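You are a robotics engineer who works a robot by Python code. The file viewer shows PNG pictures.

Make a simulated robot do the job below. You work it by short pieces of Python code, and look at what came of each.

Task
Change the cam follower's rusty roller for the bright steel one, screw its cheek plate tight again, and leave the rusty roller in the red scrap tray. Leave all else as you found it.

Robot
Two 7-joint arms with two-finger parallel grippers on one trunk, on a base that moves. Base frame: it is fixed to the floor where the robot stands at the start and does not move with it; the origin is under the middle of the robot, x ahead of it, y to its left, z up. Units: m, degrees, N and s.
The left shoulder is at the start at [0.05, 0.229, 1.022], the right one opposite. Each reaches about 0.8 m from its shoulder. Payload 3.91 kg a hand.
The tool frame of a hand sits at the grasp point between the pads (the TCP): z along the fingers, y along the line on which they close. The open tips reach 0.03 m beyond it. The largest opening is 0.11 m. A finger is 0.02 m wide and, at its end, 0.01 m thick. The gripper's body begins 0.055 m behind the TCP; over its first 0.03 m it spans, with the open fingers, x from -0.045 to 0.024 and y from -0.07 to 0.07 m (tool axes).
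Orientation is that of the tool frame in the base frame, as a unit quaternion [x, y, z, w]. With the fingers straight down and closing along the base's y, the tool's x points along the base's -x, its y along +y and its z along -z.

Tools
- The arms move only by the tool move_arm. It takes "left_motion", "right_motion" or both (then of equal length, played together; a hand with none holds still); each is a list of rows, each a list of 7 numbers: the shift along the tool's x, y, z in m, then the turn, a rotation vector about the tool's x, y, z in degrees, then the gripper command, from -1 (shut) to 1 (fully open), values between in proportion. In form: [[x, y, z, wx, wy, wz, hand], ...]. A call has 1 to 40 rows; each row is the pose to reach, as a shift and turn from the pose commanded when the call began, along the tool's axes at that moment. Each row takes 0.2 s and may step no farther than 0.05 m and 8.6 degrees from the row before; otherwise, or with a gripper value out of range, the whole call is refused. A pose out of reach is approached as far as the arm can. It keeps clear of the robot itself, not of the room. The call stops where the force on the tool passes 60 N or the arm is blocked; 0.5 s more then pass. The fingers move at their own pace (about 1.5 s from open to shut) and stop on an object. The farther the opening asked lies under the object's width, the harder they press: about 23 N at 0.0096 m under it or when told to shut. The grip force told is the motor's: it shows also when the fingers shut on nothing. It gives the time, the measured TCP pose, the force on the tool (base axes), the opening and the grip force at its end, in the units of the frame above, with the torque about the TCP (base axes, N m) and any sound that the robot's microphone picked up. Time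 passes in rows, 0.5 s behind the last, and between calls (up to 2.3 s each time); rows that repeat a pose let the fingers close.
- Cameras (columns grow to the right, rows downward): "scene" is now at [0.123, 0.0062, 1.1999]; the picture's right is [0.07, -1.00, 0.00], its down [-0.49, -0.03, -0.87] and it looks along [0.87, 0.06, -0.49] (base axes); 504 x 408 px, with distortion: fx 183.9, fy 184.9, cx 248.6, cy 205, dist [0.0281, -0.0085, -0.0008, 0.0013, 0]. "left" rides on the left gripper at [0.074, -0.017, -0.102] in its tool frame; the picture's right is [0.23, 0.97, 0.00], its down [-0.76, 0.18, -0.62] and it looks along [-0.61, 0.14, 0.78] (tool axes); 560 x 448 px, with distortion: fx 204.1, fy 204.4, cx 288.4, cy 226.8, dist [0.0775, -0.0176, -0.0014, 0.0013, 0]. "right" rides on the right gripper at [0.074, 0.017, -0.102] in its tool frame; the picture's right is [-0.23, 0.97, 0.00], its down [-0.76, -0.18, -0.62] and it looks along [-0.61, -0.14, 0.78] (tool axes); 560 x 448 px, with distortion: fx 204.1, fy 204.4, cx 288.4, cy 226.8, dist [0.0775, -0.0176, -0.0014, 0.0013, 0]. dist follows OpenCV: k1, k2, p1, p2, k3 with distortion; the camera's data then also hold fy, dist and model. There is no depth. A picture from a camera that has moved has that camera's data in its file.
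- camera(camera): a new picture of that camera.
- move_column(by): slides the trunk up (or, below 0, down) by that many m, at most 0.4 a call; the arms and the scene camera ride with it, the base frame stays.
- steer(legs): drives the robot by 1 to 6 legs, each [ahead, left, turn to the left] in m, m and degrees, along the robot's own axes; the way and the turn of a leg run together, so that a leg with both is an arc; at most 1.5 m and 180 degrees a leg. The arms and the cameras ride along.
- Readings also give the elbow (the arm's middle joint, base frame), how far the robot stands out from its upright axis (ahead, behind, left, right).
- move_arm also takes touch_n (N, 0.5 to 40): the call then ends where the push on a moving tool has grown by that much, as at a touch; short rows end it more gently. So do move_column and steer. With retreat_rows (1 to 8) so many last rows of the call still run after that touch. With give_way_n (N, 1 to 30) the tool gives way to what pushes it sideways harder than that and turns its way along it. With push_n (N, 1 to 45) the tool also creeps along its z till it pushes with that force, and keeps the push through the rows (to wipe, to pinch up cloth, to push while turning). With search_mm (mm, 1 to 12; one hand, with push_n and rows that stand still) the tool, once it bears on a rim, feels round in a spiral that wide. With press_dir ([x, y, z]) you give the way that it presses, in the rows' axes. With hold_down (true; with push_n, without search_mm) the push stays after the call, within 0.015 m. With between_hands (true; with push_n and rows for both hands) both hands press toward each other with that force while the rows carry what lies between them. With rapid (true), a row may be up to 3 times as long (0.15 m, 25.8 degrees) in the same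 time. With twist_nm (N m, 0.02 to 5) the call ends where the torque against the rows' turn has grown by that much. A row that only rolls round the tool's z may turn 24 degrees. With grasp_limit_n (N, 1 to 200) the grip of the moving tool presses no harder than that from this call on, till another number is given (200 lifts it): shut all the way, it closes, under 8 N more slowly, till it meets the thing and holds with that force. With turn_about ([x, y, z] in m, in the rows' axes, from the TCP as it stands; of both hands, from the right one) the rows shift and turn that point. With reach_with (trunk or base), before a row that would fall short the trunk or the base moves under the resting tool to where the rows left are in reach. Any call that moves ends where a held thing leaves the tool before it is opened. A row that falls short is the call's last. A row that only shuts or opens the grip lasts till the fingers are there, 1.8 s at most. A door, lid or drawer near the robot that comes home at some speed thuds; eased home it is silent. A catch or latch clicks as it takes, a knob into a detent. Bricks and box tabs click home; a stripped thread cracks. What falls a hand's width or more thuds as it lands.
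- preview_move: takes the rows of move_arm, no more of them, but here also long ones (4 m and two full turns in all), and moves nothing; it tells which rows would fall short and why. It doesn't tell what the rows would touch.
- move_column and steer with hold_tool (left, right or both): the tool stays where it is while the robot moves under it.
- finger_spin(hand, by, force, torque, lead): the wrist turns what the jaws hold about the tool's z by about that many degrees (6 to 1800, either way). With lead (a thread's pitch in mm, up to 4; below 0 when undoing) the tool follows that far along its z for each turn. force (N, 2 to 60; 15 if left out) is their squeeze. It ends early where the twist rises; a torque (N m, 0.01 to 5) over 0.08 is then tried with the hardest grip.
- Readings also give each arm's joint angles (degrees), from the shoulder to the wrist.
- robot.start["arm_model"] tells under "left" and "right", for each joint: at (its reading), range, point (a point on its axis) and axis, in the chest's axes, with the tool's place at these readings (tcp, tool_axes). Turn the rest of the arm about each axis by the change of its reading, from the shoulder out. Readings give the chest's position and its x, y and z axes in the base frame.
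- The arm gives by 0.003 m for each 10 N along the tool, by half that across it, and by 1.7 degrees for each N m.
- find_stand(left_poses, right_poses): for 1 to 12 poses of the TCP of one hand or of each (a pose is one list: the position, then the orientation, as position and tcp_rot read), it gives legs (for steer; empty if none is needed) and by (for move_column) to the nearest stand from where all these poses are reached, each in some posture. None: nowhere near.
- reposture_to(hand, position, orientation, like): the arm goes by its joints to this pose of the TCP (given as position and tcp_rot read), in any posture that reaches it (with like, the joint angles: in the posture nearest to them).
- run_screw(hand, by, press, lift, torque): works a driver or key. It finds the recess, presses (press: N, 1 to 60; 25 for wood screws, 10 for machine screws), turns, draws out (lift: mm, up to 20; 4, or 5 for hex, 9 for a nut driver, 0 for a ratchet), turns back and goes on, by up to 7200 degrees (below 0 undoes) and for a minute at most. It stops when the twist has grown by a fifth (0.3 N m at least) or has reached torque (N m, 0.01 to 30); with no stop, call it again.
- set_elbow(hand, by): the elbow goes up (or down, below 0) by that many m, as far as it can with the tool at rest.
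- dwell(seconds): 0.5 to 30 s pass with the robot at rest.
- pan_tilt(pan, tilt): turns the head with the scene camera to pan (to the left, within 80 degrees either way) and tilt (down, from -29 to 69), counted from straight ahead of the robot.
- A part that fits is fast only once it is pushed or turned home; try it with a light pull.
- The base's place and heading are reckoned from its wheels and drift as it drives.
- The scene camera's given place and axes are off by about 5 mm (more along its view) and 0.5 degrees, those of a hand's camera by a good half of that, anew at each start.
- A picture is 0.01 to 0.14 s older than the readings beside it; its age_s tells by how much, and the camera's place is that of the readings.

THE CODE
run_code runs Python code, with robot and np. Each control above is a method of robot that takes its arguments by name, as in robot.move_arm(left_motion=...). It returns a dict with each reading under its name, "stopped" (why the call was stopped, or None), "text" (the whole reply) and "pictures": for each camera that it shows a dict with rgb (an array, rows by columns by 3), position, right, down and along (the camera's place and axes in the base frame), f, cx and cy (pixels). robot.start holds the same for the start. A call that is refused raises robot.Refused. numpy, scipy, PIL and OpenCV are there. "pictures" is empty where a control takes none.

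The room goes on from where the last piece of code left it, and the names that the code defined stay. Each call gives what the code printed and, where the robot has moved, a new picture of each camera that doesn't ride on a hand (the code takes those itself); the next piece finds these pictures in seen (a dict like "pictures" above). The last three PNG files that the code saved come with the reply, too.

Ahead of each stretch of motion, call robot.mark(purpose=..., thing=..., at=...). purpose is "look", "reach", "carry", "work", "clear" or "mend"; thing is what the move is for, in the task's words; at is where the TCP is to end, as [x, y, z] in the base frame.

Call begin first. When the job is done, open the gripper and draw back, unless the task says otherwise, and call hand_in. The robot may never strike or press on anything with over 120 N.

Request:
begin()

```text
The code runs in /workdir/runs/start0.
clock: 0.0
left_position: [0.4736, 0.2778, 1.059]
left_tcp_rot: [-0.001, 1.0, 0.0, 0.001]
left_wrist_force: [0.3, 0.2, 0.1]
left_moment: [0.0, 0.03, -0.01]
left_gripper_width: 0.1099
left_gripper_force: 0.0
left_joint angles: [114.0, 46.3, -83.5, 83.1, 104.8, -115.2, 41.1]
left_elbow: [0.2572, 0.4375, 1.118]
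right_position: [0.3361, -0.1054, 1.0657]
right_tcp_rot: [0.001, 1.0, 0.0, 0.0]
right_wrist_force: [0.3, 0.2, 0.7]
right_moment: [-0.04, 0.01, 0.01]
right_gripper_width: 0.1102
right_gripper_force: 0.1
right_joint angles: [108.7, 31.0, -65.6, 108.6, -61.4, 115.2, -92.2]
right_elbow: [0.3098, -0.3695, 1.1176]
trunk travel left (down, up): [-0.242, 0.261]
robot x, y, heading: [0.0018, 0.0023, 0.1]
stands out: [0.522, 0.295, 0.504, 0.44]
chest position: [-0.0003, -0.0011, 1.0229]
chest axes: [[1.0, 0.0, 0.0], [0.0, 1.0, 0.0], [0.0, 0.0, 1.0]]
head pan, tilt: [3.8, 29.1]
at 0 s; pictures: scene
```

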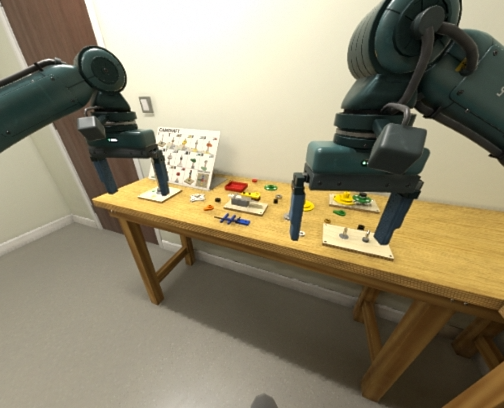

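```python
from PIL import Image
import cv2
print(robot.start.keys())
print(robot.start['arm_model'])
for k,v in robot.start['pictures'].items():
    print(k,{a:(b if a!='rgb' else b.shape) for a,b in v.items()})
def save(p,name,s=2,box=None):
    im=Image.fromarray(p['rgb'])
    if box: im=im.crop(box)
    im=im.resize((int(im.width*s),int(im.height*s)),Image.LANCZOS); im.save(name)
save(robot.start['pictures']['scene'],'s.png',5,(120,110,420,290))
for c in ['left','right']:
    r=robot.camera(camera=c)
    p=r['pictures'][c]
    print({a:(b if a!='rgb' else b.shape) for a,b in p.items()})
    save(p,c+'.png')
```

```text
dict_keys(['stopped', 'text', 'clock', 'left_position', 'left_tcp_rot', 'left_wrist_force', 'left_moment', 'left_gripper_width', 'left_gripper_force', 'left_joint angles', 'left_elbow', 'right_position', 'right_tcp_rot', 'right_wrist_force', 'right_moment', 'right_gripper_width', 'right_gripper_force', 'right_joint angles', 'right_elbow', 'trunk travel left (down, up)', 'robot x, y, heading', 'stands out', 'chest position', 'chest axes', 'head pan, tilt', 'pictures', 'arm_model'])
{'left': {'at': [113.95, 46.31, -83.54, 83.14, 104.82, -115.17, 41.14], 'range': [[-66.0, 170.0], [-23.0, 147.0], [-147.0, 147.0], [2.0, 144.0], [-164.0, 164.0], [-115.0, 115.0], [-172.0, 172.0]], 'point': [[0.05, 0.1646, 0.0], [0.05, 0.229, 0.0], [0.1087, 0.2962, 0.0261], [0.2579, 0.4394, 0.0948], [0.3344, 0.3983, 0.1403], [0.4736, 0.2769, 0.227], [0.4736, 0.2769, 0.172]], 'axis': [[0.0, -1.0, 0.0], [-0.406, 0.0, 0.9139], [-0.6312, -0.7231, -0.2804], [0.4778, -0.0777, -0.875], [-0.682, 0.5951, -0.4252], [-0.6575, -0.7534, 0.0003], [0.0002, 0.0002, 1.0]], 'slides': [False, False, False, False, False, False, False], 'tcp': [0.4735, 0.2769, 0.037], 'tool_axes': [[-1.0, -0.0005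, 0.0002], [-0.0005, 1.0, -0.0002], [-0.0002, -0.0002, -1.0]]}, 'right': {'at': [108.7, 30.95, -65.59, 108.64, -61.36, 115.16, -92.2], 'range': [[-66.0, 170.0], [-23.0, 147.0], [-147.0, 147.0], [2.0, 144.0], [-164.0, 164.0], [-115.0, 115.0], [-172.0, 172.0]], 'point': [[0.05, -0.1646, 0.0], [0.05, -0.229, 0.0], [0.1255, -0.2768, 0.0256], [0.3081, -0.3728, 0.0961], [0.3288, -0.2907, 0.1456], [0.336, -0.1063, 0.2323], [0.336, -0.1062, 0.1773]], 'axis': [[0.0, -1.0, 0.0], [0.3205, 0.0, -0.9472], [0.8124, -0.5143, 0.2749], [-0.4932, -0.3544, 0.7944], [0.0351, 0.9044, 0.4253], [-0.9992, 0.0387, 0.0002], [-0.0002, 0.0001, -1.0]], 'slides': [False, False, False, False, False, False, False], 'tcp': [0.3359, -0.1062, 0.0423], 'tool_axes': [[-1.0, 0.0003, 0.0002], [0.0003, 1.0, 0.0001], [-0.0002, 0.0001, -1.0]]}}
scene {'position': array([0.123 , 0.0062, 1.1999]), 'right': array([ 0.0663, -0.9978,  0.    ]), 'down': array([-0.4853, -0.0322, -0.8738]), 'along': array([ 0.8718,  0.0579, -0.4864]), 'f': 183.9, 'cx': 248.6, 'cy': 205.0, 'fy': 184.9, 'dist': array([ 0.0281, -0.0085, -0.0008,  0.0013,  0.    ]), 'model': 'radial', 'age_s': 0.086, 'rgb': (408, 504, 3)}
right {'position': array([ 0.262 , -0.0882,  1.1658]), 'right': array([0.2268, 0.974 , 0.0013]), 'down': array([ 0.761 , -0.178 ,  0.6239]), 'along': array([ 0.6079, -0.1406, -0.7815]), 'f': 204.1, 'cx': 288.4, 'cy': 226.8, 'fy': 204.4, 'dist': array([ 0.0775, -0.0176, -0.0014,  0.0013,  0.    ]), 'model': 'radial', 'age_s': 0.074, 'rgb': (448, 560, 3)}
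left {'position': array([0.4004, 0.2605, 1.1626]), 'right': array([-2.292e-01,  9.733e-01,  8.000e-04]), 'down': array([0.7621, 0.179 , 0.6221]), 'along': array([ 0.6055,  0.1432, -0.7829]), 'f': 204.1, 'cx': 288.4, 'cy': 226.8, 'fy': 204.4, 'dist': array([ 0.0775, -0.0176, -0.0014,  0.0013,  0.    ]), 'model': 'radial', 'age_s': 0.09, 'rgb': (448, 560, 3)}
{'position': array([0.4004, 0.2605, 1.1626]), 'right': array([-2.292e-01,  9.733e-01,  8.000e-04]), 'down': array([0.7621, 0.179 , 0.6221]), 'along': array([ 0.6055,  0.1432, -0.7829]), 'f': 204.1, 'cx': 288.4, 'cy': 226.8, 'fy': 204.4, 'dist': array([ 0.0775, -0.0176, -0.0014,  0.0013,  0.    ]), 'model': 'radial', 'age_s': 0.09, 'rgb': (448, 560, 3)}
{'position': array([ 0.262 , -0.0882,  1.1658]), 'right': array([0.2268, 0.974 , 0.0013]), 'down': array([ 0.761 , -0.178 ,  0.6239]), 'along': array([ 0.6079, -0.1406, -0.7815]), 'f': 204.1, 'cx': 288.4, 'cy': 226.8, 'fy': 204.4, 'dist': array([ 0.0775, -0.0176, -0.0014,  0.0013,  0.    ]), 'model': 'radial', 'age_s': 0.074, 'rgb': (448, 560, 3)}
at 0 s; pictures: s.png, left.png, right.png
```

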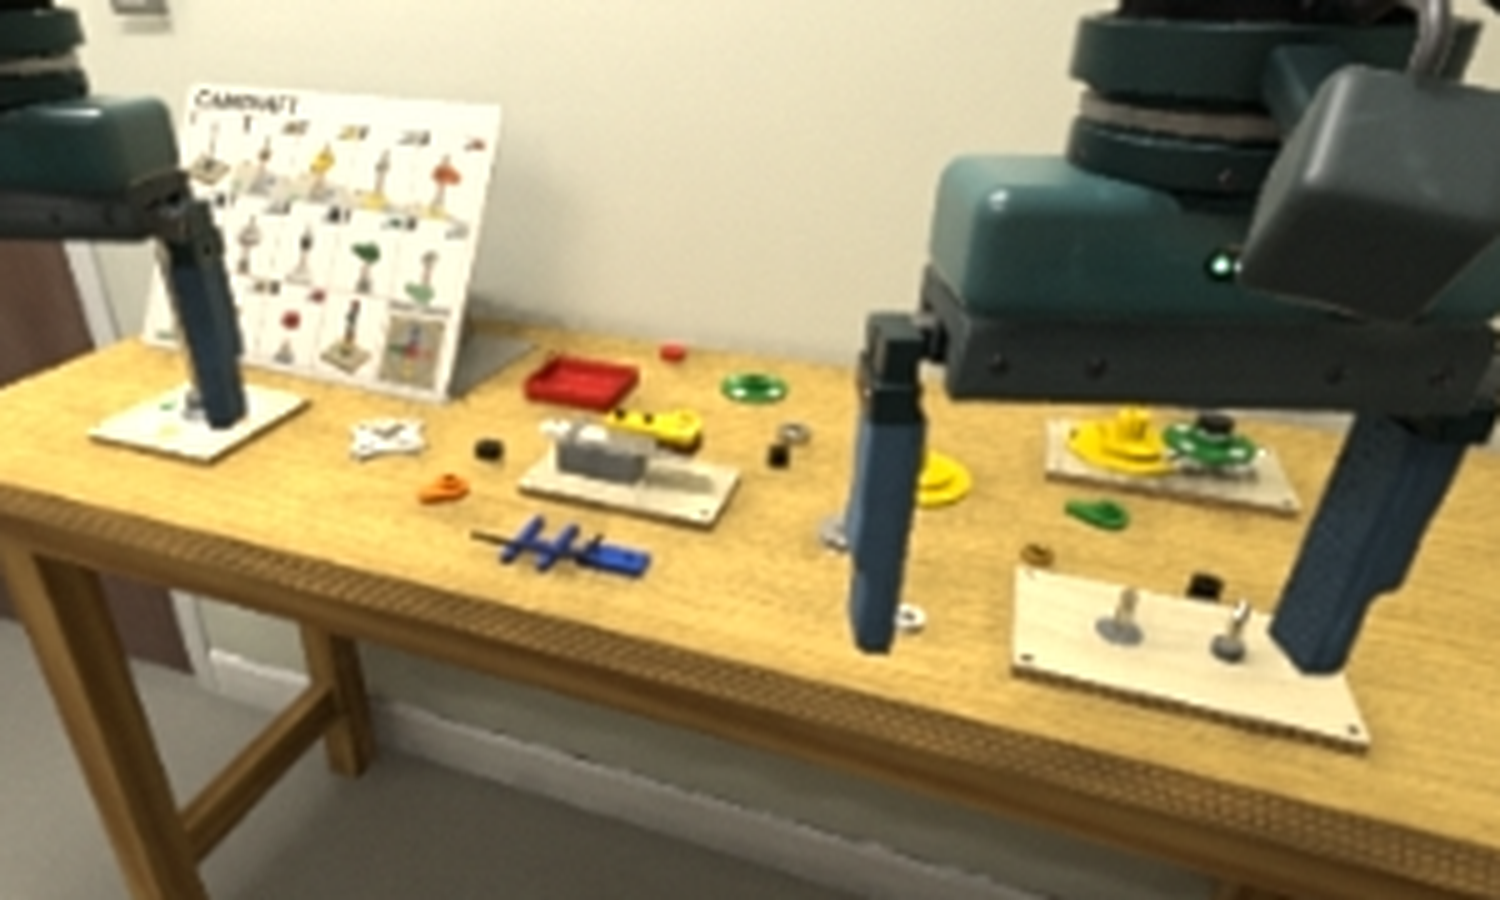

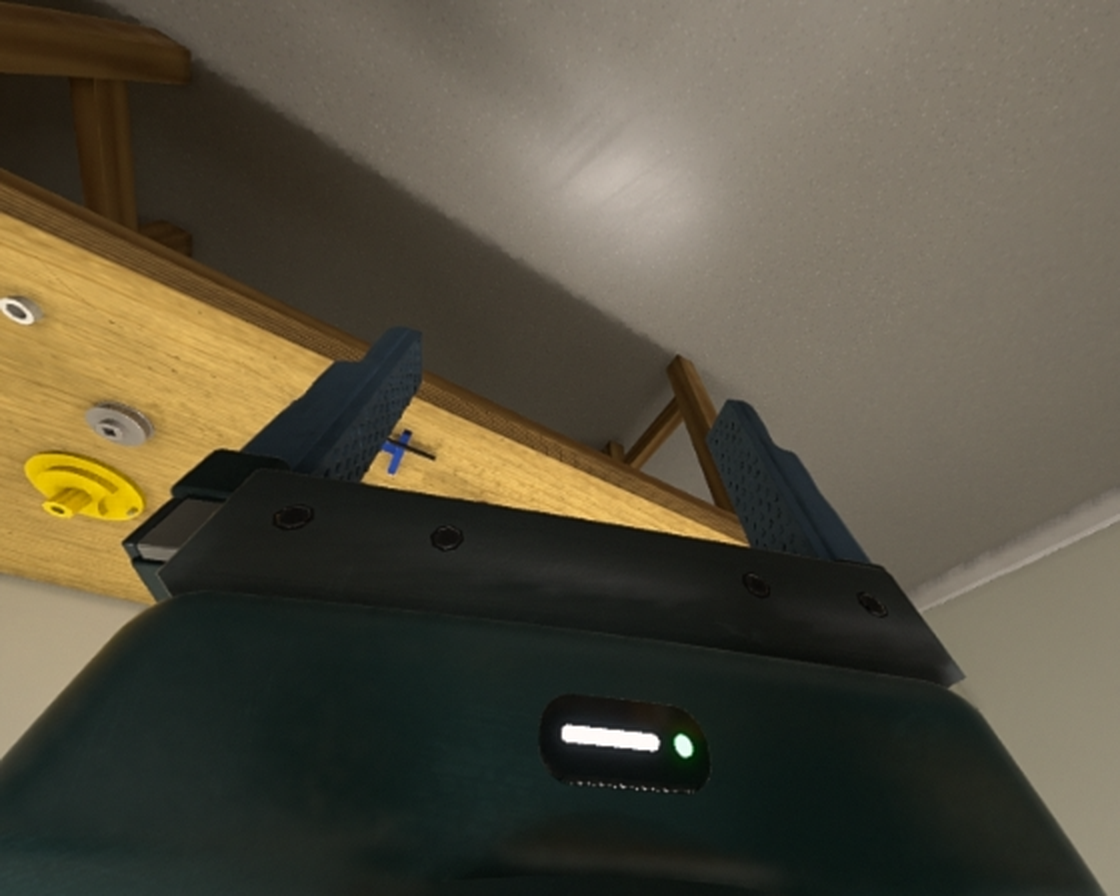

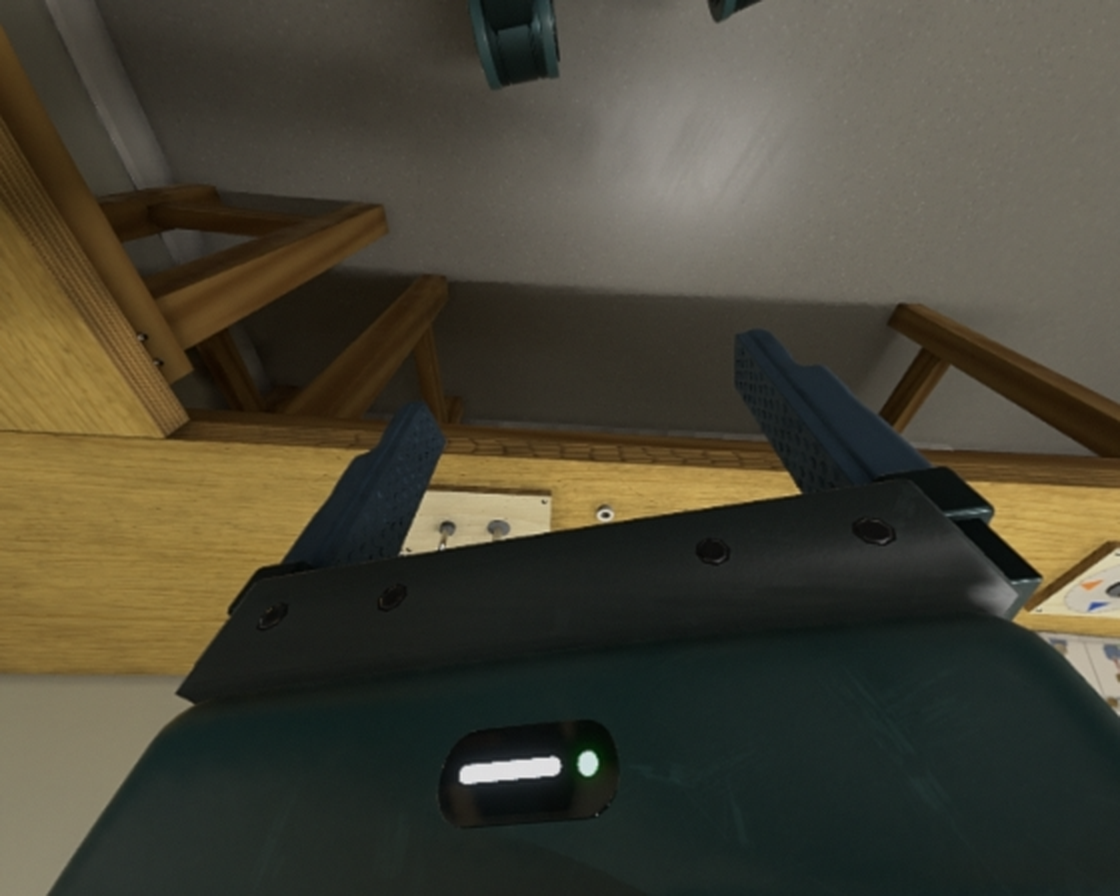

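```python
from scipy.spatial.transform import Rotation as R
def K(p): return np.array([[p['f'],0,p['cx']],[0,p['fy'],p['cy']],[0,0,1.]])
def ray(p,u,v):
    x=cv2.undistortPointsIter(np.array([[[u,v]]],float),K(p),np.array(p['dist'],float),None,None,(3,100,1e-9))[0,0]
    d=x[0]*np.array(p['right'])+x[1]*np.array(p['down'])+np.array(p['along'])
    return np.array(p['position']),d/np.linalg.norm(d)
def onz(p,u,v,z):
    o,d=ray(p,u,v); return o+d*(z-o[2])/d[2]
def proj(p,X):
    X=np.atleast_2d(np.array(X,float))-np.array(p['position'])
    M=np.array([p['right'],p['down'],p['along']])
    Y=X@M.T
    return cv2.projectPoints(Y,np.zeros(3),np.zeros(3),K(p),np.array(p['dist'],float))[0][:,0]
def tri(obs):
    A=np.zeros((3,3));b=np.zeros(3)
    for p,u,v in obs:
        o,d=ray(p,u,v);M=np.eye(3)-np.outer(d,d);A+=M;b+=M@o
    X=np.linalg.solve(A,b)
    return X,[np.round(proj(p,X)[0]-[u,v],1) for p,u,v in obs]
np.set_printoptions(precision=4,suppress=True)
S0=robot.start['pictures']['scene'];L0=robot.start['pictures']['left'];R0=robot.start['pictures']['right']
X,e=tri([(S0,301.2,233),(L0,7.8,155),(R0,301.8,256.7)]);print(X,e)
z=X[2]-0.01
for n,(u,v) in dict(edge1=(0,487),edge2=(750,660),edge3=(1500,850),base1=(520,487),base2=(712,523),base3=(741,472),tray=(582,395),blue=(570,555),key=(475,538),yel=(660,430),card1=(450,400),card2=(145,345),back=(800,362),ring2=(792,435),brown=(1037,556),blk=(488,452),blk2=(778,460)).items():
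    print(n,onz(S0,120+u/5-.4,110+v/5-.4,z))
save(S0,'s.png',12,(200,170,300,235))
```

```text
[ 0.6252 -0.1377  0.8223] [array([ 0.7, -0.5]), array([1., 0.]), array([ 0.5, -0.7])]
edge1 [0.7638 0.5931 0.8123]
edge2 [ 0.5836 -0.0304  0.8123]
edge3 [ 0.4676 -0.3953  0.8123]
base1 [0.7932 0.1572 0.8123]
base2 [ 0.7465 -0.0058  0.8123]
base3 [ 0.8321 -0.0308  0.8123]
tray [0.9857 0.1286 0.8123]
blue [0.6941 0.1007 0.8123]
key [0.7125 0.1773 0.8123]
yel [0.91   0.0441 0.8123]
card1 [0.9643 0.261  0.8123]
card2 [1.0897 0.6493 0.8123]
back [ 1.0902 -0.1024  0.8123]
ring2 [ 0.9075 -0.0805  0.8123]
brown [ 0.7164 -0.2478  0.8123]
blk [0.8546 0.1981 0.8123]
blk2 [ 0.8566 -0.0644  0.8123]
at 0 s; pictures: s.png
```

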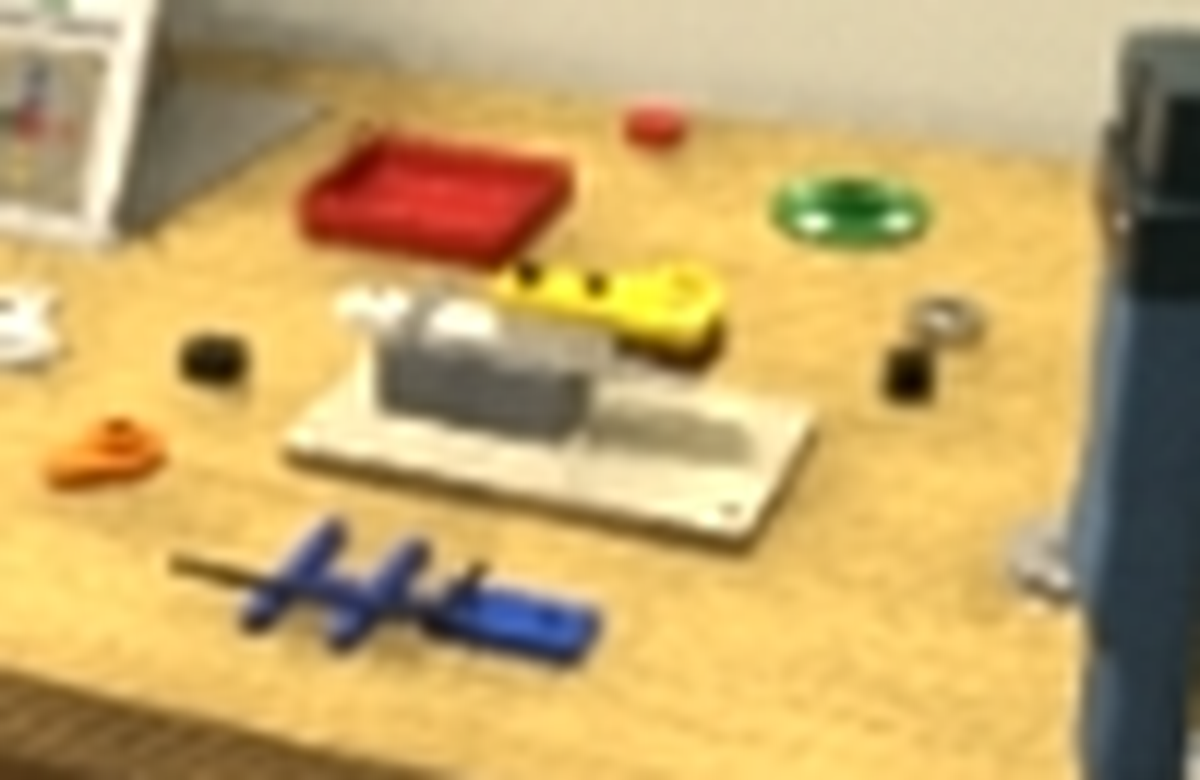

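```python
robot.mark(purpose="reach",thing="cam follower",at=[0.66,-0.015,1.065])
r=robot.steer(legs=[[0.338,0.234,-16.7]])
print(r['text'])
p=robot.camera(camera='scene')['pictures']['scene'];S1=p
save(p,'s.png',5,(130,190,400,408))
L1=robot.camera(camera='left')['pictures']['left'];save(L1,'l.png')
R1=robot.camera(camera='right')['pictures']['right'];save(R1,'r.png')
```

```text
clock: 2.9
left_position: [0.9075, 0.3051, 1.0585]
left_tcp_rot: [0.149, 0.989, 0.0, 0.0]
left_wrist_force: [-0.1, -0.2, 0.3]
left_moment: [-0.01, 0.01, -0.01]
left_gripper_width: 0.1099
left_gripper_force: 0.2
left_joint angles: [114.0, 46.3, -83.5, 83.1, 104.8, -115.2, 41.1]
left_elbow: [0.7475, 0.5244, 1.1161]
right_position: [0.6627, -0.0203, 1.0649]
right_tcp_rot: [0.149, 0.989, -0.001, 0.0]
right_wrist_force: [-0.2, 0.9, 0.8]
right_moment: [-0.05, 0.0, 0.01]
right_gripper_width: 0.1102
right_gripper_force: 0.0
right_joint angles: [108.7, 30.9, -65.6, 108.6, -61.4, 115.2, -92.2]
right_elbow: [0.5569, -0.267, 1.1154]
trunk travel left (down, up): [-0.242, 0.261]
robot x, y, heading: [0.3728, 0.1772, -17.3]
stands out: [0.522, 0.295, 0.504, 0.44]
chest position: [0.3731, 0.1803, 1.0213]
chest axes: [[0.9557, -0.2943, -0.0001], [0.2943, 0.9557, -0.0001], [0.0001, 0.0001, 1.0]]
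head pan, tilt: [3.8, 29.1]
at 3 s; pictures: scene, s.png, l.png, r.png
```

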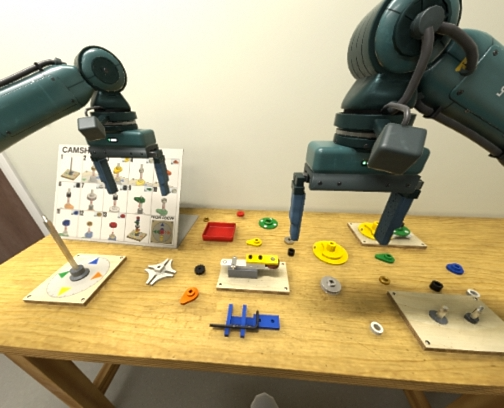

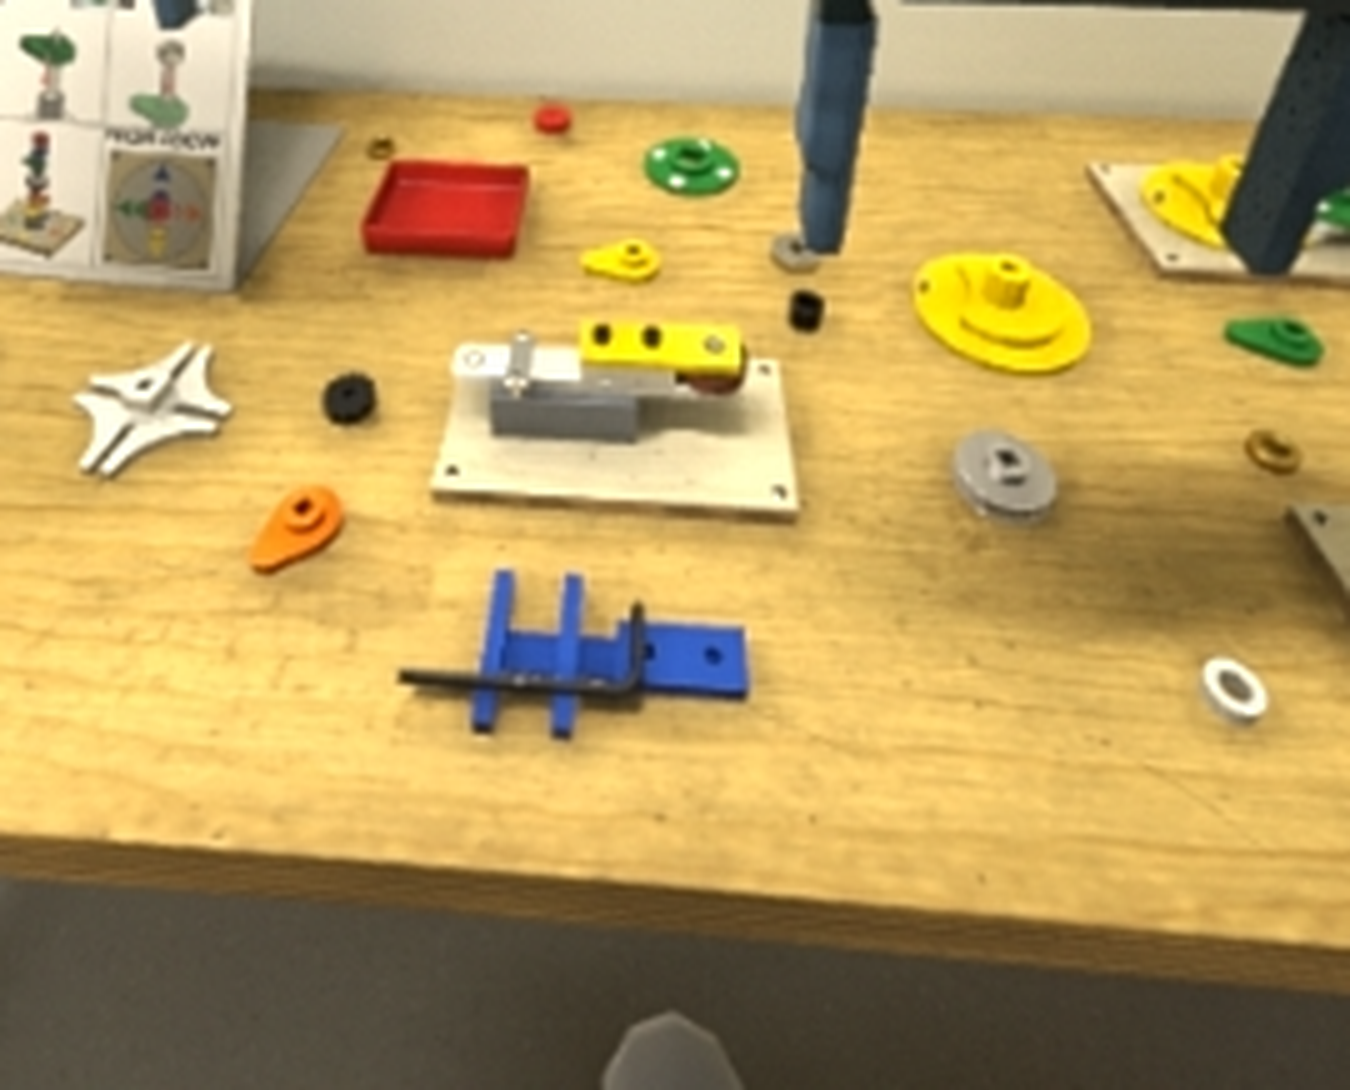

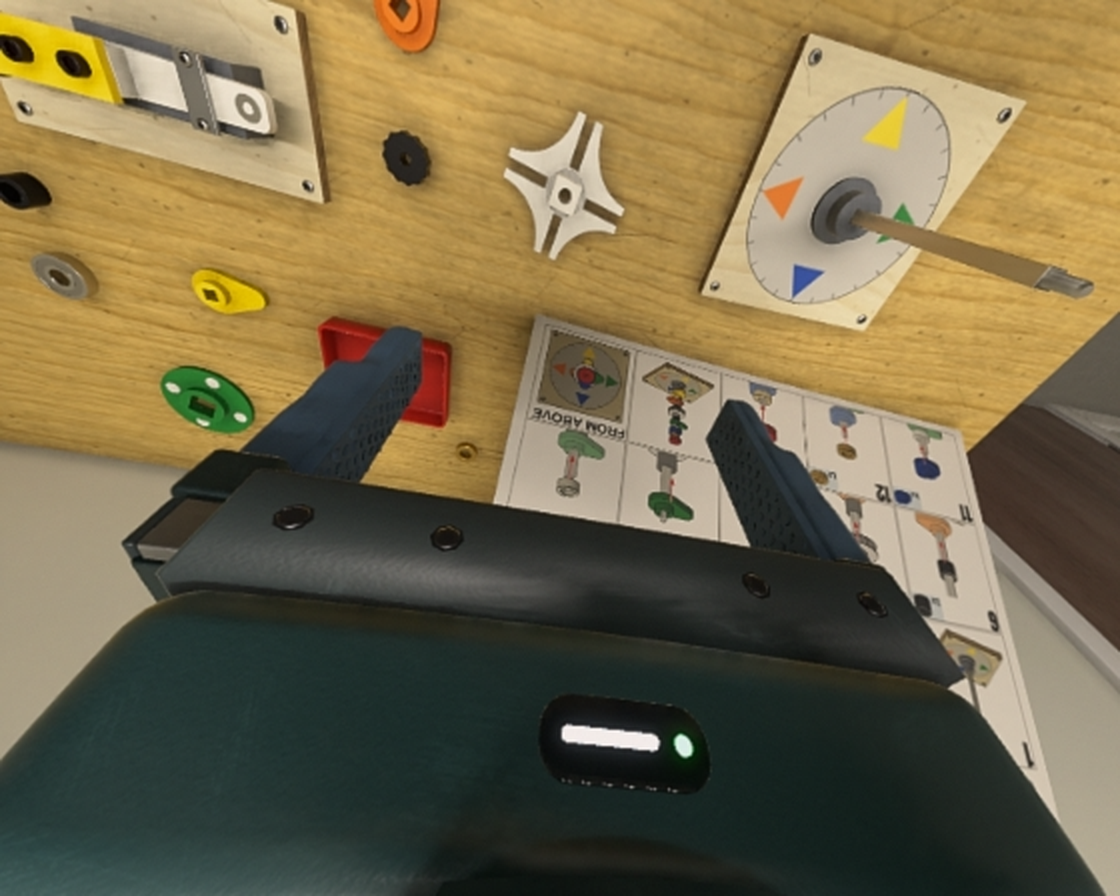

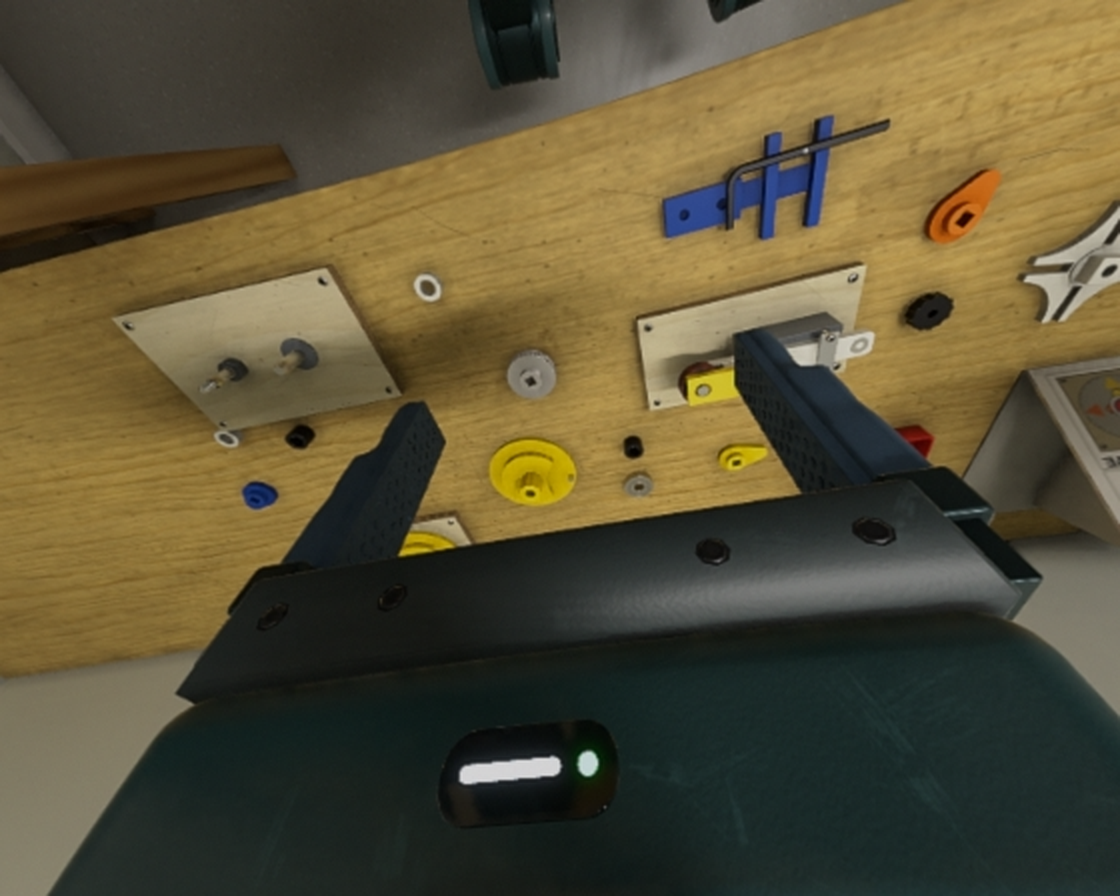

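```python
def shot(c,n=8):
    ps=[robot.camera(camera=c)['pictures'][c] for i in range(n)]
    p=dict(ps[-1]);p['f32']=np.mean([q['rgb'].astype(np.float32) for q in ps],0);p['rgb']=np.clip(p['f32']+.5,0,255).astype(np.uint8)
    return p
from PIL import ImageDraw
def zoom(p,name,box,s=None,pts=None,gam=1.0,grid=10):
    if s is None: s=int(min(1400/(box[2]-box[0]),1100/(box[3]-box[1])))
    a=(255*(p['rgb']/255.)**gam).astype(np.uint8)
    im=Image.fromarray(a).crop(box);im=im.resize((im.width*s,im.height*s),Image.BICUBIC)
    d=ImageDraw.Draw(im)
    f=lambda u,v:((u-box[0]+.5)*s,(v-box[1]+.5)*s)
    for u in range(-(-box[0]//grid)*grid,box[2],grid):
        x,_=f(u,0);d.line([x,0,x,8],fill=(0,255,255));d.text((x+2,8),str(u),fill=(0,255,255))
    for v in range(-(-box[1]//grid)*grid,box[3],grid):
        _,y=f(0,v);d.line([0,y,8,y],fill=(0,255,255));d.text((10,y-5),str(v),fill=(0,255,255))
    if pts is not None:
        for u,v in proj(p,pts):
            x,y=f(u,v);d.ellipse([x-1.5,y-1.5,x+1.5,y+1.5],fill=(255,0,255))
    im.save(name);print(name,'box',box,'s',s)
S1=shot('scene');L1=shot('left');R1=shot('right')
zoom(S1,'s.png',(200,230,310,345),10)
zoom(L1,'l.png',(0,0,170,160),7)
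zoom(R1,'r.png',(300,50,460,255),6)
print(robot.camera(camera='scene')['text'])
```

```text
s.png box (200, 230, 310, 345) s 10
l.png box (0, 0, 170, 160) s 7
r.png box (300, 50, 460, 255) s 6
taken
at 3 s; pictures: s.png, l.png, r.png
```

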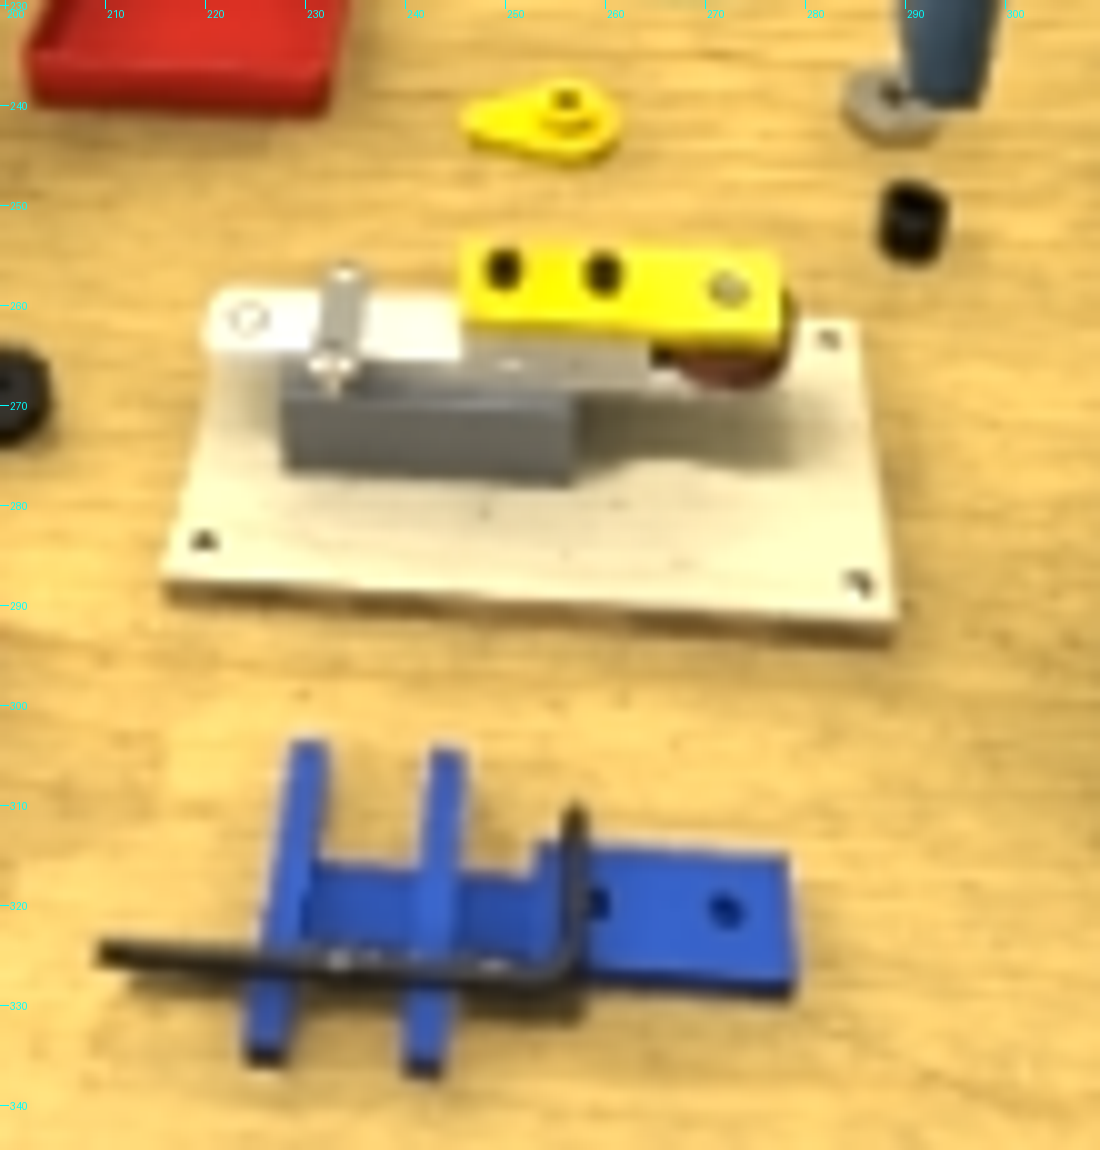

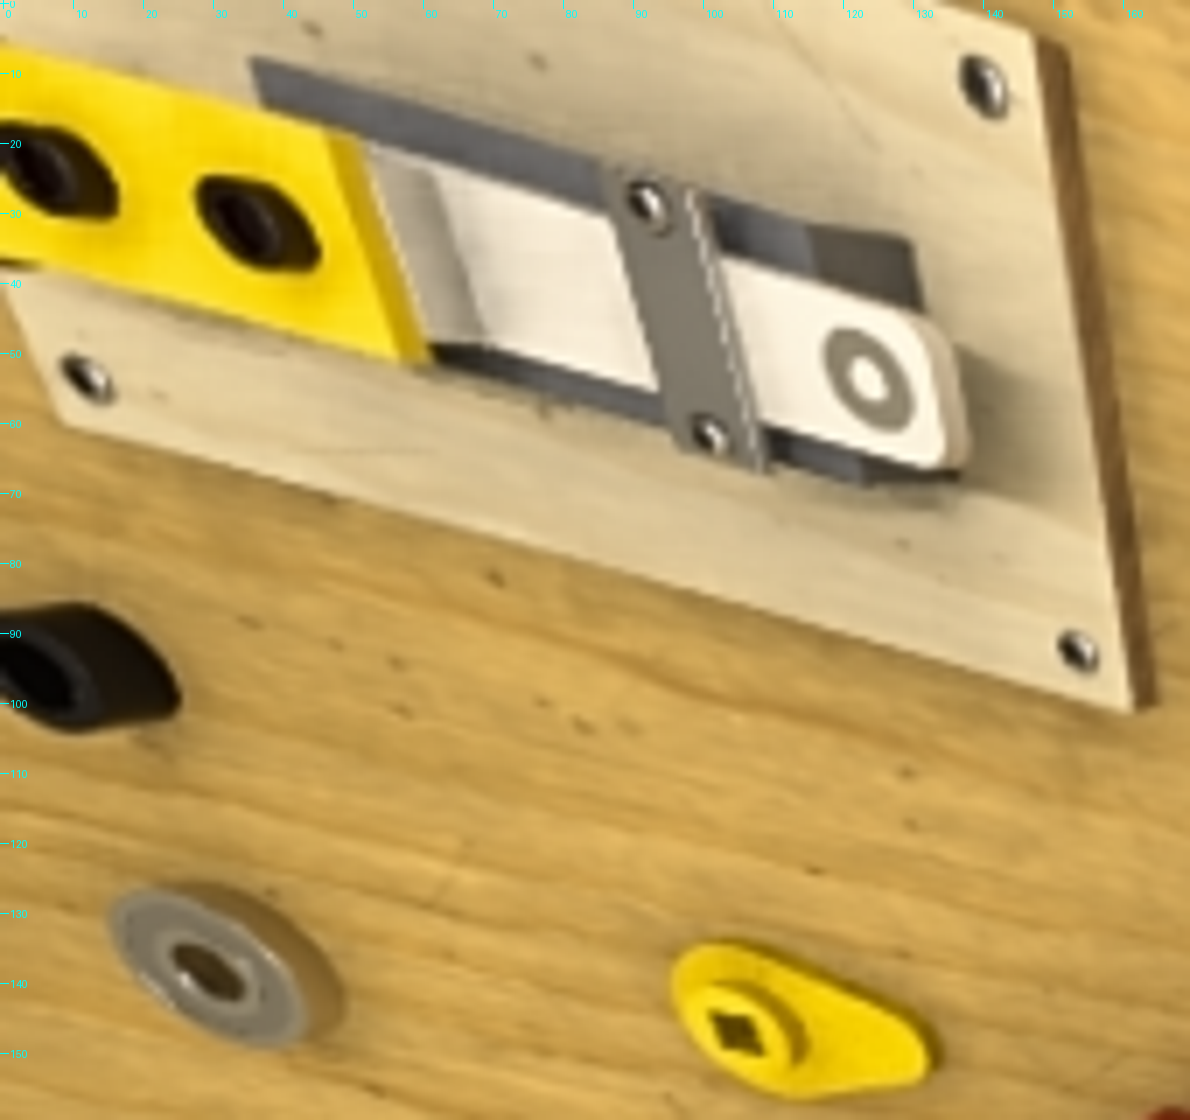

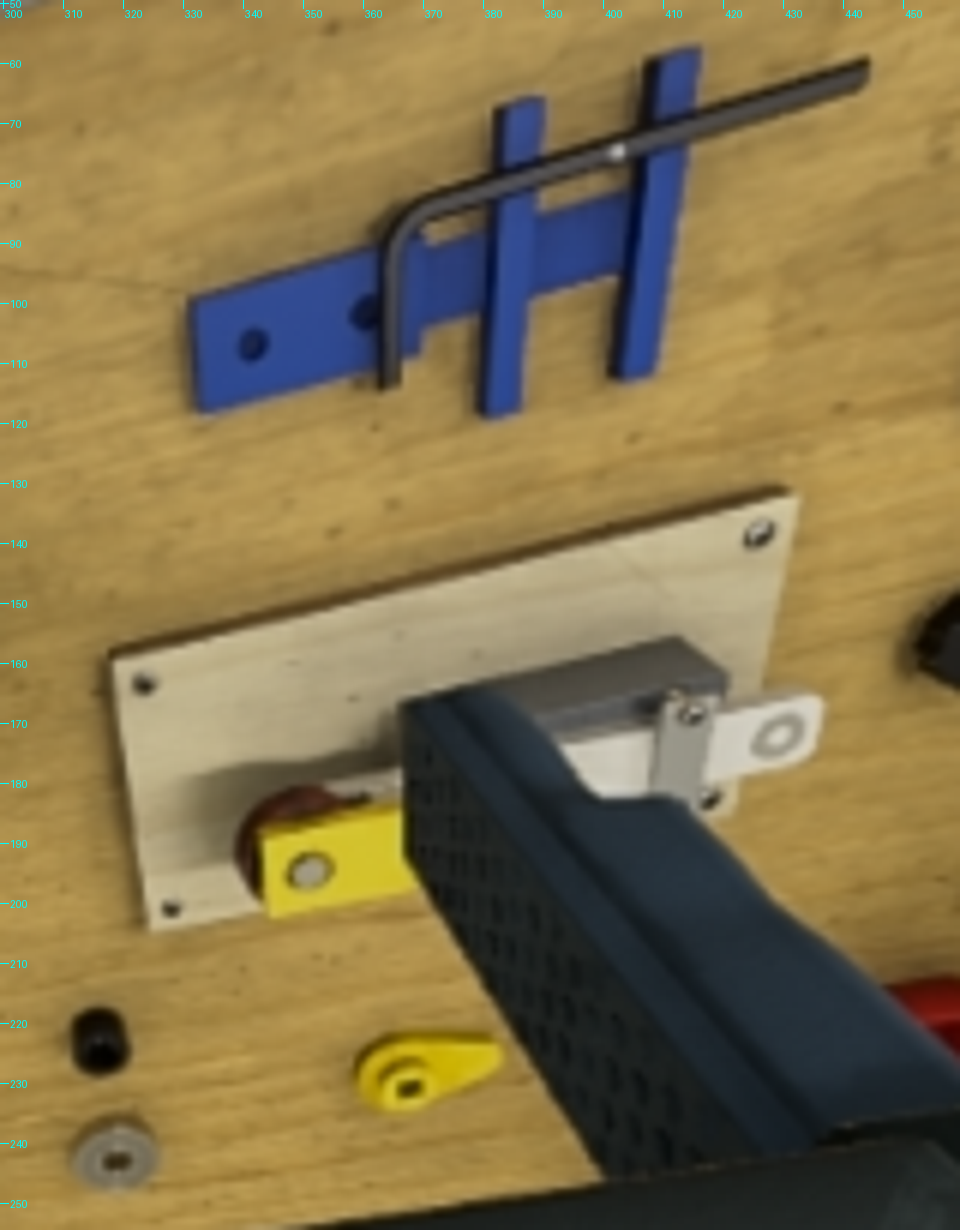

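```python
HD=np.degrees(np.arctan2(-0.2943,0.9557));RW=R.from_euler('z',HD,degrees=True);OW=np.array([0.3731,0.1803,0.])
def toW(x): return RW.inv().apply(np.array(x,float)-OW)
def toB(x): return RW.apply(np.array(x,float))+OW
def camW(p):
    q=dict(p);q['position']=toW(p['position'])
    for k in['right','down','along']: q[k]=RW.inv().apply(np.array(p[k],float))
    return q
S1,L1,R1=camW(S1),camW(L1),camW(R1)
_shot=shot
def shot(c,n=8): return camW(_shot(c,n))
def Z(p,box,s): return lambda x,y:(p,box[0]+x/s-.5,box[1]+y/s-.5)
s=Z(S1,(200,230),10);l=Z(L1,(0,0),7);r_=Z(R1,(300,50),6)
F=dict(nl=[s(204,541),l(984,87),r_(758,534)],nr=[s(858,583),r_(145,684)],fr=[s(829,339),l(88,379),r_(171,908)],fl=[l(1078,652),r_(710,799)],
pivot=[s(247,318),l(869,379),r_(778,735)],pin=[s(729,289),r_(309,871)],A=[s(505,262),l(238,216)],B=[s(603,266),l(35,165)],
h2=[s(727,911),r_(253,344)],h1=[s(594,903),r_(366,312)],klong=[s(97,953),r_(869,71)],kshort=[s(575,806),r_(390,387)],kcorner=[s(570,979),r_(392,220)],
ycam=[s(567,99),l(737,1034),r_(409,1087)],roller=[s(893,95),l(208,971),r_(117,1160)],
rail1n=[s(265,1045),r_(678,52)],rail1f=[s(310,740),r_(640,378)],rail2n=[s(423,1055),r_(524,102)],rail2f=[s(448,748),r_(503,416)],
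pl_nr=[s(782,333),r_(261,826)],pl_fr=[s(778,252),r_(268,918)],pl_nl=[s(462,315),l(325,127)],pl_fl=[s(462,240),l(403,365)])
for k,o in F.items():
    print(k,*tri(o))
```

```text
nl [0.4049 0.093  0.8296] [array([-0.6,  0.8]), array([-1.6,  1.4]), array([ 0.3, -0. ])]
nr [ 0.407  -0.0605  0.8277] [array([0.4, 0.4]), array([0.6, 0.3])]
fr [ 0.4791 -0.0607  0.8287] [array([0.3, 0.2]), array([-0.4,  1.2]), array([ 0.6, -0.6])]
fl [0.4786 0.0938 0.829 ] [array([-0.4,  0.9]), array([ 0.3, -0.8])]
pivot [0.4416 0.0871 0.8647] [array([-0.5,  0.3]), array([-1.2,  1.2]), array([-0.1, -0.5])]
pin [ 0.4454 -0.0293  0.8786] [array([0.1, 0.1]), array([0.2, 0.1])]
A [0.4404 0.0242 0.8876] [array([-0.3,  0.4]), array([-1.1,  0.6])]
B [0.4404 0.0012 0.8883] [array([-0.2,  0.3]), array([-0.8,  0.4])]
h2 [ 0.3318 -0.027   0.829 ] [array([0.4, 0.4]), array([0.7, 0.4])]
h1 [ 0.3322 -0.0012  0.8279] [array([0.4, 0.5]), array([0.7, 0.4])]
klong [0.3135 0.0926 0.8357] [array([-0. , -0.1]), array([-0.1, -0.1])]
kshort [0.3477 0.003  0.8331] [array([0.4, 0.4]), array([0.6, 0.4])]
kcorner [0.3154 0.003  0.8327] [array([0.5, 0.6]), array([0.8, 0.4])]
ycam [0.5711 0.0113 0.8298] [array([ 0.2, -0.1]), array([-0.1,  0.4]), array([ 0.3, -0.4])]
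roller [ 0.586  -0.092   0.8258] [array([ 0.6, -0.3]), array([0.4, 0.5]), array([ 0.6, -0.7])]
rail1n [0.3018 0.0584 0.8309] [array([0.3, 0.4]), array([0.6, 0.3])]
rail1f [0.361  0.0598 0.8292] [array([0.1, 0.1]), array([0.1, 0.1])]
rail2n [0.3022 0.0295 0.8305] [array([0.4, 0.5]), array([0.7, 0.4])]
rail2f [0.3618 0.0304 0.8277] [array([0.2, 0.2]), array([0.3, 0.2])]
pl_nr [ 0.4273 -0.0407  0.8832] [array([0.4, 0.5]), array([0.7, 0.5])]
pl_fr [ 0.4555 -0.0411  0.8815] [array([0.1, 0.1]), array([0.1, 0.1])]
pl_nl [0.429  0.0338 0.8813] [array([-0.5,  0.6]), array([-1.6,  1. ])]
pl_fl [0.4531 0.035  0.8821] [array([-0.1,  0.2]), array([-0.6,  0.3])]
at 3 s; pictures: none, as the robot has not moved
```

```python
D0=R.from_matrix(np.array([[-1,0,0],[0,1,0],[0,0,-1.]]))
def ori(yaw=0,rx=0,ry=0): # in W: yaw about z first, then tilt about W x, W y
    return R.from_euler('y',ry,degrees=True)*R.from_euler('x',rx,degrees=True)*R.from_euler('z',yaw,degrees=True)*D0
def poseB(p,o): return list(toB(p))+list((RW*o).as_quat())
zt=0.819
for n,(u,v) in dict(e1=(140,357),e2=(260,368),e3=(395,379),t1=(202.5,239.5),t2=(232,241),card=(177,247),rodbase=(80,272),blk=(290.5,253)).items(): print(n,onz(S1,u,v,zt))
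print('rod top',tri([(S1,44,217),(L1,543,144)]))
print('tray',tri([(S1,202.5,234.5),(L1,226,172.5)]),tri([(S1,232.5,236),(L1,160,162)]),tri([(S1,209,222),(L1,223,213)]))
LP=[poseB([0.314,0.078,0.86],ori(-90)),poseB([0.44,0.024,0.92],ori(-90)),poseB([0.586,-0.092,0.85],ori(0)),poseB([0.586,-0.092,0.92],ori(-45)),poseB([0.61,0.11,0.86],ori(-45)),poseB([0.33,-0.027,0.87],ori(-90))]
print(robot.find_stand(left_poses=LP,right_poses=[poseB([0.44,0.024,0.97],ori(0))])['text'])
AM=robot.start['arm_model']
def fk(h,q):
    m=AM[h];T=R.identity();t=np.zeros(3);pts=[]
    for i in range(7):
        a=np.array(m['axis'][i]);a=a/np.linalg.norm(a);p=np.array(m['point'][i])
        pts.append(T.apply(p)+t)
        Ri=R.from_rotvec(a*np.radians(q[i]-m['at'][i]))
        t=t+T.apply(p-Ri.apply(p));T=T*Ri
    return T.apply(m['tcp'])+t,T*R.from_matrix(np.array(m['tool_axes']).T),np.array(pts)
from scipy.optimize import least_squares
def ik(h,p,o,q0,cz=1.0213):
    m=AM[h];lo,hi=np.array(m['range']).T
    def f(q):
        a,b,_=fk(h,q);return np.r_[(a+[0,0,cz]-p)*1000,np.degrees((b*o.inv()).as_rotvec())*5,(q-q0)*0.01]
    s=least_squares(f,np.clip(q0,lo+.1,hi-.1),bounds=(lo,hi));return s.x.round(0),np.abs(s.fun[:6]).max().round(1),fk(h,s.x)[2][3]+[0,0,cz]
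for sh in ([0,0,0],[0.05,-0.03,0]):
  print(sh)
  for p,y in [([0.314,0.078,0.86],-90),([0.44,0.024,0.92],-90),([0.586,-0.092,0.85],0),([0.61,0.11,0.86],-45),([0.33,-0.027,0.87],-90)]:
    print(p,ik('left',np.array(p)-sh,ori(y),np.array(AM['left']['at'])))
  print(ik('right',np.array([0.44,0.024,0.97])-sh,ori(0),np.array(AM['right']['at'])))
```

```text
e1 [0.2641 0.2011 0.819 ]
e2 [ 0.2624 -0.0035  0.819 ]
e3 [ 0.2642 -0.2144  0.819 ]
t1 [0.5721 0.1827 0.819 ]
t2 [0.5711 0.0879 0.819 ]
card [0.5333 0.2494 0.819 ]
rodbase [0.4279 0.4576 0.819 ]
blk [ 0.5304 -0.0888  0.819 ]
rod top (array([0.4113, 0.444 , 0.999 ]), [array([-4.7, -1.3]), array([-15. ,   0.8])])
tray (array([0.5705, 0.1859, 0.8336]), [array([-1.7,  1.6]), array([-3.4,  2.5])]) (array([0.5738, 0.0875, 0.8342]), [array([-0.4,  0.6]), array([-1.2,  0.9])]) (array([0.6593, 0.1851, 0.8241]), [array([-0.4,  0.5]), array([-0.8,  0.8])])
legs: [[0.075, 0.0, 0.0]]
by: 0.0
[0, 0, 0]
[0.314, 0.078, 0.86] (array([ 93.,  32., -87., 128.,  95., -92.,   5.]), np.float64(0.0), array([0.322 , 0.3782, 1.0362]))
[0.44, 0.024, 0.92] (array([ 98.,  18., -84.,  93.,  98., -98., -14.]), np.float64(0.0), array([0.3476, 0.3065, 1.065 ]))
[0.586, -0.092, 0.85] (array([ 92., -23., -90.,  16.,  91., -90.,  39.]), np.float64(8.8), array([0.3273, 0.0895, 1.031 ]))
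[0.61, 0.11, 0.86] (array([ 94.,  12., -91.,  48.,  93., -92.,  -9.]), np.float64(0.0), array([0.357 , 0.2721, 1.0397]))
[0.33, -0.027, 0.87] (array([ 94.,  12., -87., 110.,  95., -93.,   9.]), np.float64(0.0), array([0.3568, 0.272 , 1.0443]))
(array([ 101.,    8.,  -79.,   82.,  -80.,  104., -104.]), np.float64(0.0), array([ 0.3527, -0.2542,  1.0866]))
[0.05, -0.03, 0]
[0.314, 0.078, 0.86] (array([ 93.,  38., -86., 140.,  96., -92.,  12.]), np.float64(0.0), array([0.3051, 0.4055, 1.0371]))
[0.44, 0.024, 0.92] (array([ 98.,  26., -82., 108., 100., -98.,  -7.]), np.float64(0.0), array([0.3349, 0.3457, 1.0624]))
[0.586, -0.092, 0.85] (array([ 93.,  -6., -92.,  51.,  94., -90.,  57.]), np.float64(0.0), array([0.3561, 0.1788, 1.0378]))
[0.61, 0.11, 0.86] (array([ 94.,  25., -91.,  71.,  93., -92.,   1.]), np.float64(0.0), array([0.3384, 0.3429, 1.039 ]))
[0.33, -0.027, 0.87] (array([ 94.,  16., -85., 123.,  96., -93.,  18.]), np.float64(0.0), array([0.3528, 0.2942, 1.0443]))
(array([102.,   5., -78.,  89., -78., 103., -93.]), np.float64(0.0), array([ 0.3528, -0.2362,  1.0907]))
at 3 s; pictures: scene
```

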